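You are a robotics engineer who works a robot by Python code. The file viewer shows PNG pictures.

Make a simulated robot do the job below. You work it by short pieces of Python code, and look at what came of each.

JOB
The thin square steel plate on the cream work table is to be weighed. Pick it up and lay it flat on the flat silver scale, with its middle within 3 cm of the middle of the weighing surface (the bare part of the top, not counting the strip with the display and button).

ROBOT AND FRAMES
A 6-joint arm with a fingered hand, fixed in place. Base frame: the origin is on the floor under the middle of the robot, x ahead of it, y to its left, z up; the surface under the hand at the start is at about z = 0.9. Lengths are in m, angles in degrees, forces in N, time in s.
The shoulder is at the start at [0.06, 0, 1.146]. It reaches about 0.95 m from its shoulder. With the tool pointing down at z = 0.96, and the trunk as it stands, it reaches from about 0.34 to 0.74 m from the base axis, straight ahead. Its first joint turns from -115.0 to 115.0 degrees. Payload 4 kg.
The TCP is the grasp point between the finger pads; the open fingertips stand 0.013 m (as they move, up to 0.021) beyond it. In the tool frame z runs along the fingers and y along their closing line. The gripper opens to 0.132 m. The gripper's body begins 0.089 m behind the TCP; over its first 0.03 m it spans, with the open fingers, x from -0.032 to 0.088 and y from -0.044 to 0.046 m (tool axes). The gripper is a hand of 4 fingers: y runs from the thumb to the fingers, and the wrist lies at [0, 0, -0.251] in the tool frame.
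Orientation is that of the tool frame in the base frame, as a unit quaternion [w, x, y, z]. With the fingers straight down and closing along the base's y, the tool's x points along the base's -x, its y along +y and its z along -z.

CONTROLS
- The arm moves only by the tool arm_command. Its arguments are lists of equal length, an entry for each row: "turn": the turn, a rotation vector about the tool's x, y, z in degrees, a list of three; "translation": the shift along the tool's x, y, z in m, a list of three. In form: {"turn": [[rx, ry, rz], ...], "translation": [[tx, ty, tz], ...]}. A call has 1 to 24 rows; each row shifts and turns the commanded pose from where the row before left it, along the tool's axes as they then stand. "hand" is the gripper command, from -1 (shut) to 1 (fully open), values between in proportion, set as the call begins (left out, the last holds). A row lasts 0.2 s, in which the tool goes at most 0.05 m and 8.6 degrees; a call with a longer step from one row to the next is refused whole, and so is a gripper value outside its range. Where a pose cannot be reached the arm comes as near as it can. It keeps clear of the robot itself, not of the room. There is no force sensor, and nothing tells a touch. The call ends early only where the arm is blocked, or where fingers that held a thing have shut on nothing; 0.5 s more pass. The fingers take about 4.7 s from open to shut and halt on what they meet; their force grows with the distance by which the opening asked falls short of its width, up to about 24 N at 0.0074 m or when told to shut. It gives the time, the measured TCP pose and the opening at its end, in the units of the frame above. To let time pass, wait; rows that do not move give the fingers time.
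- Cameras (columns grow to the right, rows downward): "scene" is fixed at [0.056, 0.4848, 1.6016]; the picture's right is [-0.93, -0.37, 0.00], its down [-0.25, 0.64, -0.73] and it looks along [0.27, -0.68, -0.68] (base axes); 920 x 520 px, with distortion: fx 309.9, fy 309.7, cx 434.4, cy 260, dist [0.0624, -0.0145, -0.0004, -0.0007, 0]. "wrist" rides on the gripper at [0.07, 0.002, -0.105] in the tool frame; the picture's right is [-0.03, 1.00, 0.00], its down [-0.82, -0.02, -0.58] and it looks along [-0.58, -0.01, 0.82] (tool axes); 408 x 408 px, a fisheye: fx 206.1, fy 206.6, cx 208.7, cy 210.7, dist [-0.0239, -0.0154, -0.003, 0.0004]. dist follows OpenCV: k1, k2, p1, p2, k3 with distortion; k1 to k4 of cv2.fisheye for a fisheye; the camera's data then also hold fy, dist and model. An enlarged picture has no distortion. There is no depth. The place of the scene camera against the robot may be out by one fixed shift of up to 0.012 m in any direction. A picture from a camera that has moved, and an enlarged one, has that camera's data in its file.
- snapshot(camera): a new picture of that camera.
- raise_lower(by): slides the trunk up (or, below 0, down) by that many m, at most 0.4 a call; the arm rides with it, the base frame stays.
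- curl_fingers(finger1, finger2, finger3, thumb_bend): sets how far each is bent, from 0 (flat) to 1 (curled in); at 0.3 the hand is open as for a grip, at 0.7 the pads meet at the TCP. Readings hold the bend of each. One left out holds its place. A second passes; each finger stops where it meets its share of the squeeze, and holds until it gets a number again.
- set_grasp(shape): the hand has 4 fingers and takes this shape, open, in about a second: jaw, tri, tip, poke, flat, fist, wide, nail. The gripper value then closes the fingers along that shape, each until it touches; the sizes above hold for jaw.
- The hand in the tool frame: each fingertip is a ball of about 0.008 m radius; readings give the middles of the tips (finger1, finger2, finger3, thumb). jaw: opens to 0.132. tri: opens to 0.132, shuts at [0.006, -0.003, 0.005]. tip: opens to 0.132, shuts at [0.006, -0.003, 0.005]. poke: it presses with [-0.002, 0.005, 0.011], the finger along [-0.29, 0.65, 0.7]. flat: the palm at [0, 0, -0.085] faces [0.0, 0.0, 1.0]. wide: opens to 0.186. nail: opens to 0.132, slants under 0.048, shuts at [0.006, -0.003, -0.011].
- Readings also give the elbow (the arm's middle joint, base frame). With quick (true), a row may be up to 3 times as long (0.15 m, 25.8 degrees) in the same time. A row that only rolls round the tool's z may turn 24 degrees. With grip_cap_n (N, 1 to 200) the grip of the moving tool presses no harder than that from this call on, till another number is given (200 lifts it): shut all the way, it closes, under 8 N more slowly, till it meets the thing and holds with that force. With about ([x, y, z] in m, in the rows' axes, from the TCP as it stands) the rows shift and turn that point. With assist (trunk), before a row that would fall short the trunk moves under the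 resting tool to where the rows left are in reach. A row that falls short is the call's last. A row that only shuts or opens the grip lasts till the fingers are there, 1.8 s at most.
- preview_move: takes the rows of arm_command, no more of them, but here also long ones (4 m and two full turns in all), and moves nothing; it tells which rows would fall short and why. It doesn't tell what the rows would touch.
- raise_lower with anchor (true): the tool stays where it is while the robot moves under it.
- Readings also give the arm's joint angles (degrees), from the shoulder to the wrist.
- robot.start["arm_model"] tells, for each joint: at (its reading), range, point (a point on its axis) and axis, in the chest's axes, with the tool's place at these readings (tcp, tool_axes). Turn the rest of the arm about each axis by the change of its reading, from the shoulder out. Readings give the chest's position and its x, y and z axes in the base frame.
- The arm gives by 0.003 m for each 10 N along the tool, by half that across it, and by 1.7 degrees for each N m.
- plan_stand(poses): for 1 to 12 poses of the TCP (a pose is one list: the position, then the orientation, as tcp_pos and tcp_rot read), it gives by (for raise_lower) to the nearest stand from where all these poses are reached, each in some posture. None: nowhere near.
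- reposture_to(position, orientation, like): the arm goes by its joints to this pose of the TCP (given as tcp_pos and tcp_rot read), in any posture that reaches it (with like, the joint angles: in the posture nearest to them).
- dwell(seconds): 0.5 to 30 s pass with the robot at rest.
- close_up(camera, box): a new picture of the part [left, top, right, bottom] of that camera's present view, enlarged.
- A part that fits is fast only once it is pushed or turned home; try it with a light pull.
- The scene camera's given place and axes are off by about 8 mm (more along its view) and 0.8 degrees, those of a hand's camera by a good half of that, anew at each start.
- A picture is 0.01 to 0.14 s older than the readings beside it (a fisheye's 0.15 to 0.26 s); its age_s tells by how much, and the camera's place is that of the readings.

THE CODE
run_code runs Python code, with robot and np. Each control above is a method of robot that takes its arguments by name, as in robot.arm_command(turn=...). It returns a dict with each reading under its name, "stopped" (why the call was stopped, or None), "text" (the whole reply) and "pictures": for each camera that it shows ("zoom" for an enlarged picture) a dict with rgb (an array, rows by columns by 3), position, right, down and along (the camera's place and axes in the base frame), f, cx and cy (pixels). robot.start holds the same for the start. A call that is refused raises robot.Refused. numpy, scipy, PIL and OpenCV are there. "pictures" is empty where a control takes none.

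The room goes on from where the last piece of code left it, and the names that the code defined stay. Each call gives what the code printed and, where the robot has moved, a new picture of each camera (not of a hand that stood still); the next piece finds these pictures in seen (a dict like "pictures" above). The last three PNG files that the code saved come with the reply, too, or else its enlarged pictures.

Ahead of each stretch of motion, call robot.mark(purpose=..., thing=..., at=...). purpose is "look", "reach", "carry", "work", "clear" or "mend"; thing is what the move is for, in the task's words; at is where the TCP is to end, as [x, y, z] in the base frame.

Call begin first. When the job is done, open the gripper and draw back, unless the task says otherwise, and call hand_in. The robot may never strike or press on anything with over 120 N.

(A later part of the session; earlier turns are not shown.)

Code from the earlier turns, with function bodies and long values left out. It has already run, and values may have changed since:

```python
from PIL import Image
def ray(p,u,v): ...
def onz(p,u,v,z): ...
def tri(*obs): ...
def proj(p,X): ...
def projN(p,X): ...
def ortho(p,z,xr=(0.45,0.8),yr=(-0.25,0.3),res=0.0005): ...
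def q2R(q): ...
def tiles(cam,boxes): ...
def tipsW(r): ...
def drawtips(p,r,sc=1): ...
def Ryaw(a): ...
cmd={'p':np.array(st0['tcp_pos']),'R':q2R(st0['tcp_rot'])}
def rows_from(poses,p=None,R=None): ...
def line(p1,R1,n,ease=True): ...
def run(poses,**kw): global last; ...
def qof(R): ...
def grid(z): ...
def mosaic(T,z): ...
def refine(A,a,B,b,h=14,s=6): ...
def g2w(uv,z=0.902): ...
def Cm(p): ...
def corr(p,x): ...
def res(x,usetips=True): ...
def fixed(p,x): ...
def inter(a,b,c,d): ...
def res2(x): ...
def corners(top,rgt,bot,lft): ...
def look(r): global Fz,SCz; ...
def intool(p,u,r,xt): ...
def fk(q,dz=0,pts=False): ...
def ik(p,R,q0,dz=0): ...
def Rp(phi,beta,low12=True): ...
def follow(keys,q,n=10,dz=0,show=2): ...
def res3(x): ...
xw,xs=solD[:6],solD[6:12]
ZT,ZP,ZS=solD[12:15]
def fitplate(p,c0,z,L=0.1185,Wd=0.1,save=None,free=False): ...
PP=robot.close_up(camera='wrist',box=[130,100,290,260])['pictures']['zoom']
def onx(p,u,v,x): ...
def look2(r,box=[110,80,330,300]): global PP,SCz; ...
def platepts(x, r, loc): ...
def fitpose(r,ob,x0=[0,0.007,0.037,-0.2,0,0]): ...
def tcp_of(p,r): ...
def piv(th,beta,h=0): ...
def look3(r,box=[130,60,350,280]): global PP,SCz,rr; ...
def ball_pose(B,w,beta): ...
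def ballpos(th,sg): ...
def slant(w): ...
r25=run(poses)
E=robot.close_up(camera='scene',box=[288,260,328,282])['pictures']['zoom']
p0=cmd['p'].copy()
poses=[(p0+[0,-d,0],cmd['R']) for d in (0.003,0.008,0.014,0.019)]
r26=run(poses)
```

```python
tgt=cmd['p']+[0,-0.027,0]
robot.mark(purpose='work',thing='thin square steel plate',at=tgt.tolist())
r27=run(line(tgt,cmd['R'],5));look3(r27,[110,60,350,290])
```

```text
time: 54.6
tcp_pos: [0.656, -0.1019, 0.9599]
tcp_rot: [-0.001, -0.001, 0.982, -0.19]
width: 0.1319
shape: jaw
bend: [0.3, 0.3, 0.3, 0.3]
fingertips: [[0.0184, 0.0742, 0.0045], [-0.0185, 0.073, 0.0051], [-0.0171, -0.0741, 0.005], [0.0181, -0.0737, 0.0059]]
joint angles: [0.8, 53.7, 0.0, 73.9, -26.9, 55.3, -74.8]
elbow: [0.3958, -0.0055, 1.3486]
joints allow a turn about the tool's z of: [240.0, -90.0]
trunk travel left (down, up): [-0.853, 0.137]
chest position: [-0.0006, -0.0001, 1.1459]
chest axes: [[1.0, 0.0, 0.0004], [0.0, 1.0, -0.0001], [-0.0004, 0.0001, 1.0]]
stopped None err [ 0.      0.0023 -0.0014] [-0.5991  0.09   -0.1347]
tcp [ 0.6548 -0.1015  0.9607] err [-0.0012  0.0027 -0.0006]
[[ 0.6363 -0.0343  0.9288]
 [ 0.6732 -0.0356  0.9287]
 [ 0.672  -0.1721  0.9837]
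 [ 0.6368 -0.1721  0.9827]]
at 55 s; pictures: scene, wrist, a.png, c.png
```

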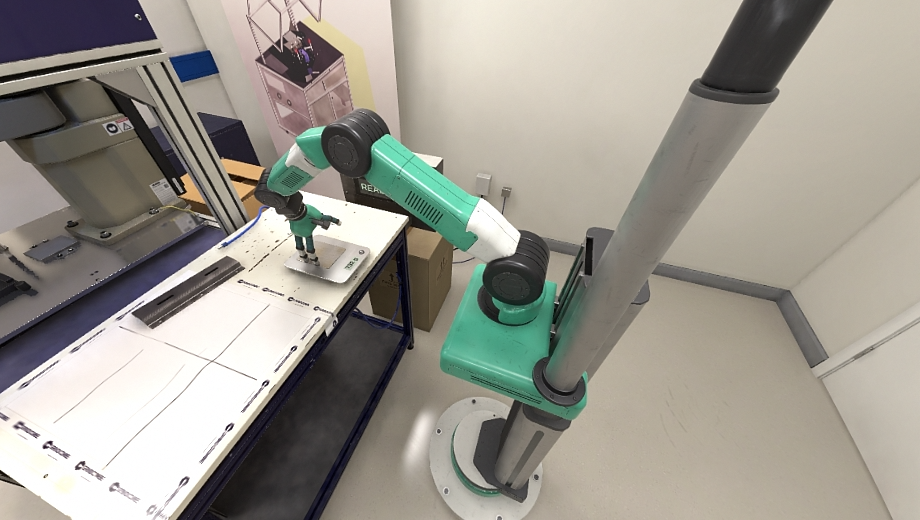

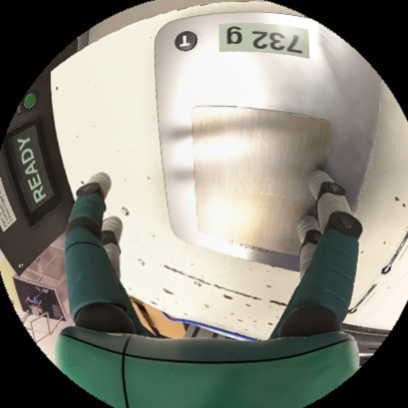

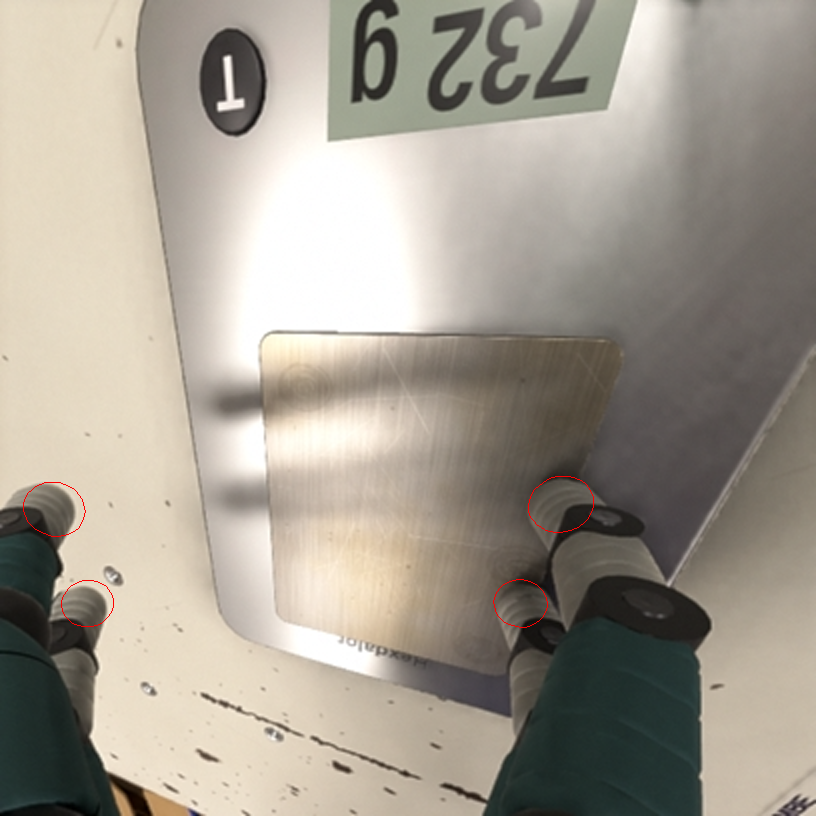

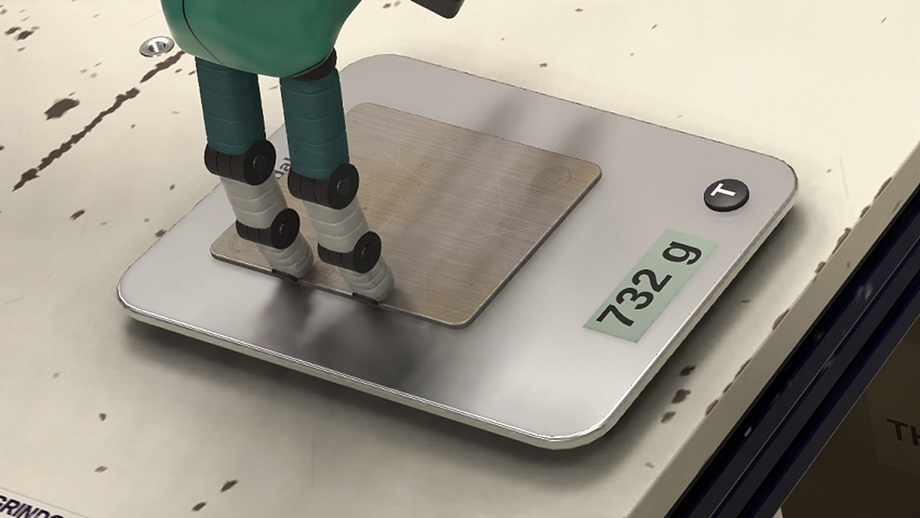

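```python
tgt=cmd['p']+[-0.02,0.035,0.16]
robot.mark(purpose='clear',thing='thin square steel plate',at=tgt.tolist())
r28=run(line(tgt,cmd['R'],7));look3(r28,[110,60,330,260])
Image.fromarray(ortho(fixed(PP,xw),ZS+0.0015,xr=(0.5,0.78),yr=(-0.2,0.04),res=0.0004)).save('b.png')
```

```text
time: 56.5
tcp_pos: [0.6358, -0.0685, 1.1188]
tcp_rot: [-0.002, -0.002, 0.981, -0.194]
width: 0.1318
shape: jaw
bend: [0.3, 0.3, 0.3, 0.3]
fingertips: [[0.0183, 0.0738, 0.0055], [-0.0185, 0.073, 0.0051], [-0.0171, -0.0741, 0.005], [0.0181, -0.0737, 0.0059]]
joint angles: [-2.8, 40.6, 0.0, 69.0, -23.4, 73.1, -79.9]
elbow: [0.3441, 0.0129, 1.4185]
joints allow a turn about the tool's z of: [250.0, -90.0]
trunk travel left (down, up): [-0.853, 0.137]
chest position: [-0.0001, -0.0003, 1.1458]
chest axes: [[1.0, 0.0, -0.0001], [0.0, 1.0, 0.0001], [0.0001, -0.0001, 1.0]]
stopped None err [-0.0002  0.0007 -0.0025] [-0.1273  0.1801 -0.2695]
tcp [ 0.6366 -0.0665  1.1191] err [ 0.0006  0.0027 -0.0022]
[[ 0.6181 -0.0004  1.086 ]
 [ 0.6549 -0.0009  1.0866]
 [ 0.6539 -0.1369  1.1427]
 [ 0.6187 -0.1369  1.1418]]
at 57 s; pictures: scene, wrist, a.png, c.png, b.png
```

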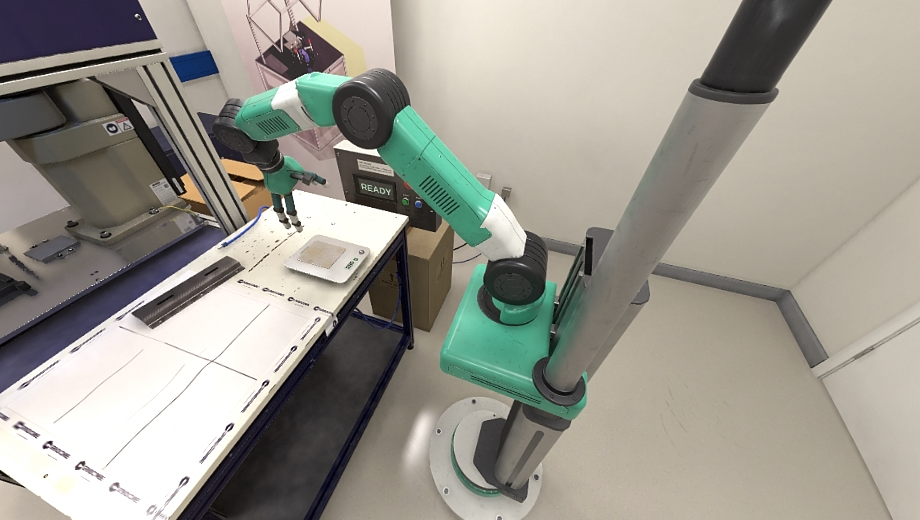

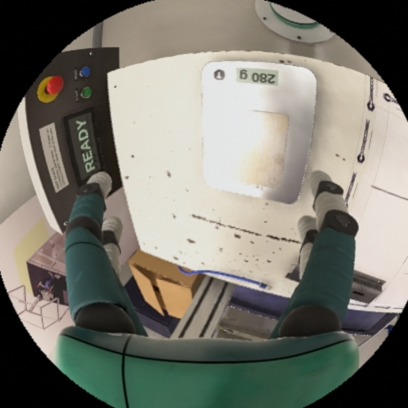

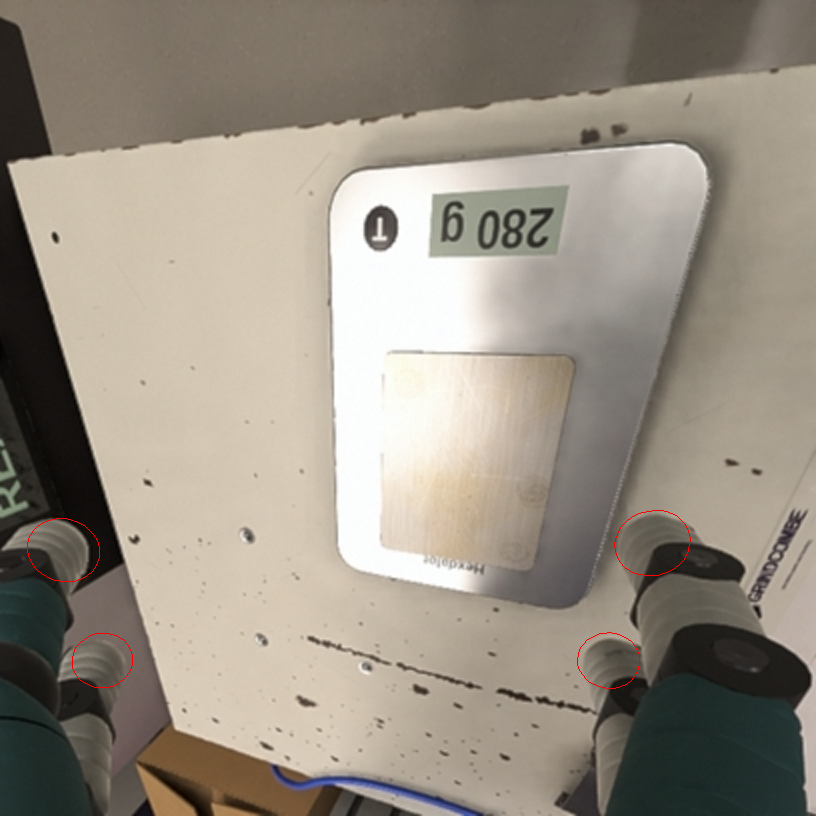

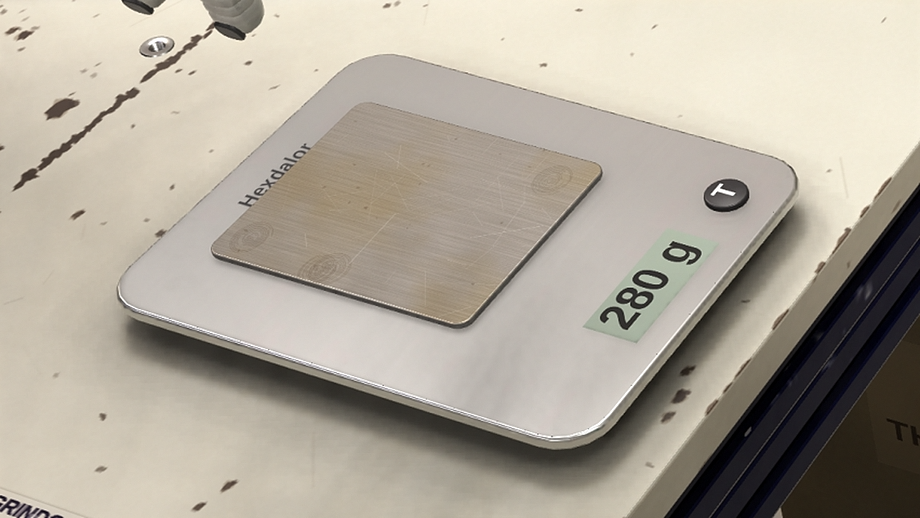

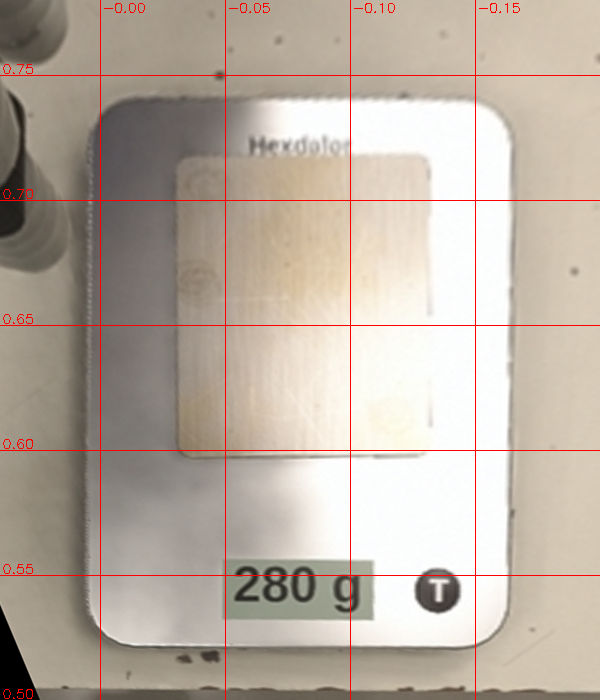

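```python
look3(r28,[150,70,340,250])
Image.fromarray(ortho(fixed(PP,xw),ZS+0.0015,xr=(0.5,0.78),yr=(-0.2,0.04),res=0.0004)).save('b.png')
```

```text
tcp [ 0.6366 -0.0665  1.1191] err [ 0.0006  0.0027 -0.0022]
[[ 0.6181 -0.0004  1.086 ]
 [ 0.6549 -0.0009  1.0866]
 [ 0.6539 -0.1369  1.1427]
 [ 0.6187 -0.1369  1.1418]]
at 57 s; pictures: a.png, c.png, b.png
```

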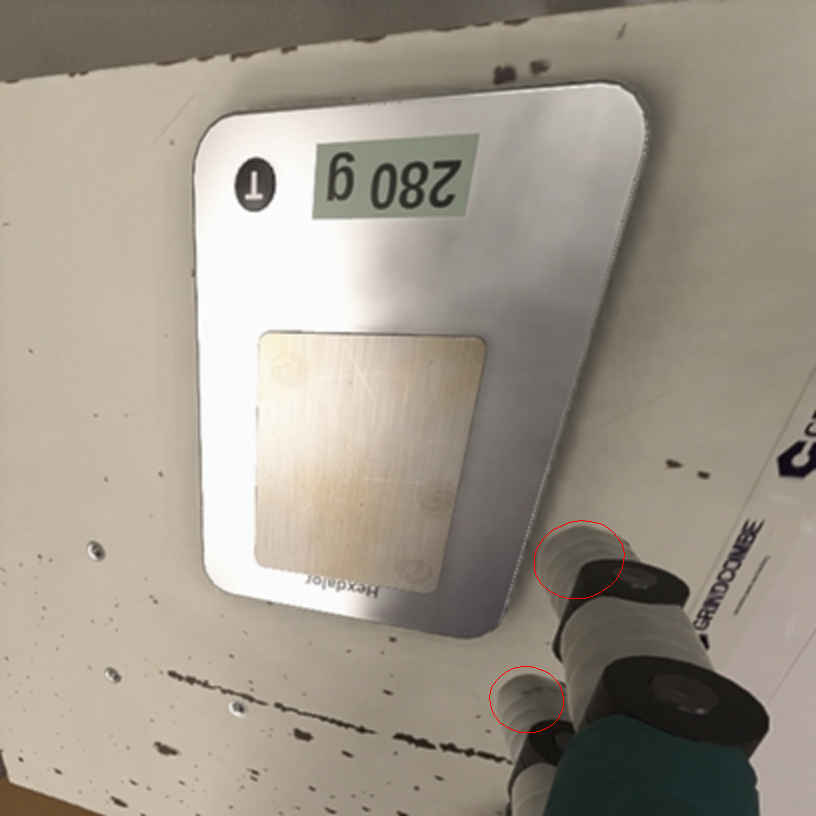

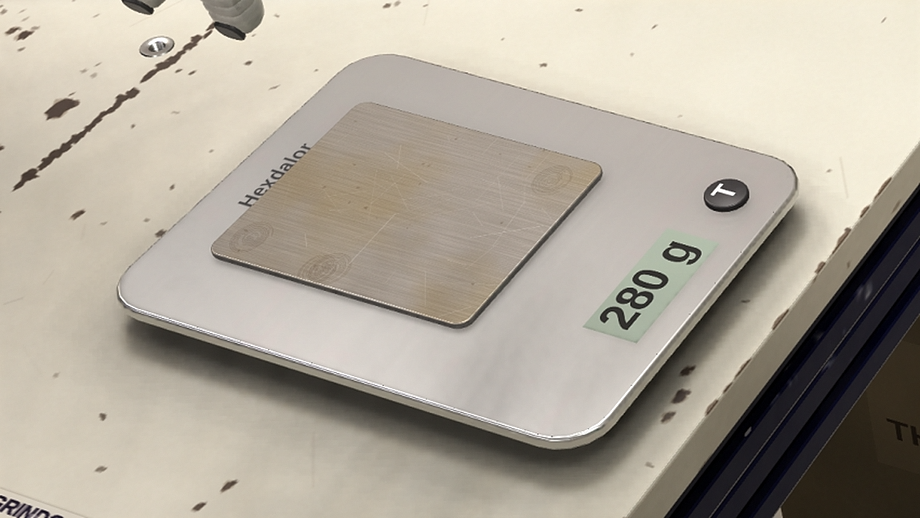

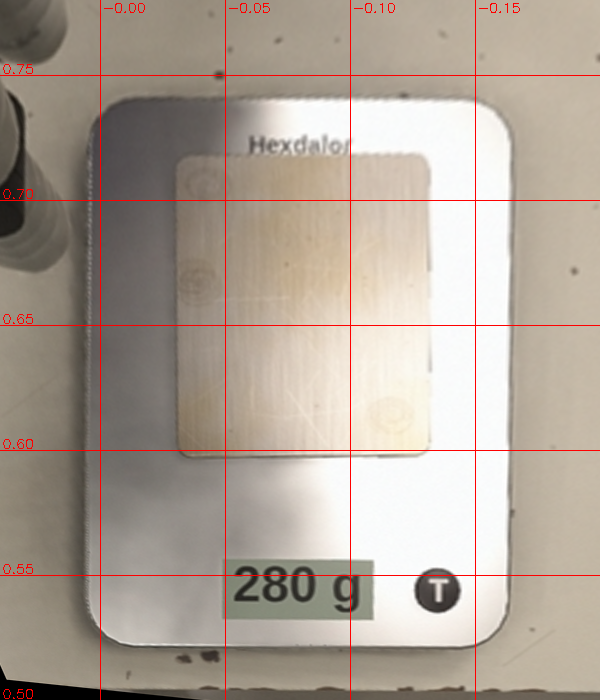

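Request:
hand_in()

```text
Handed in.
```

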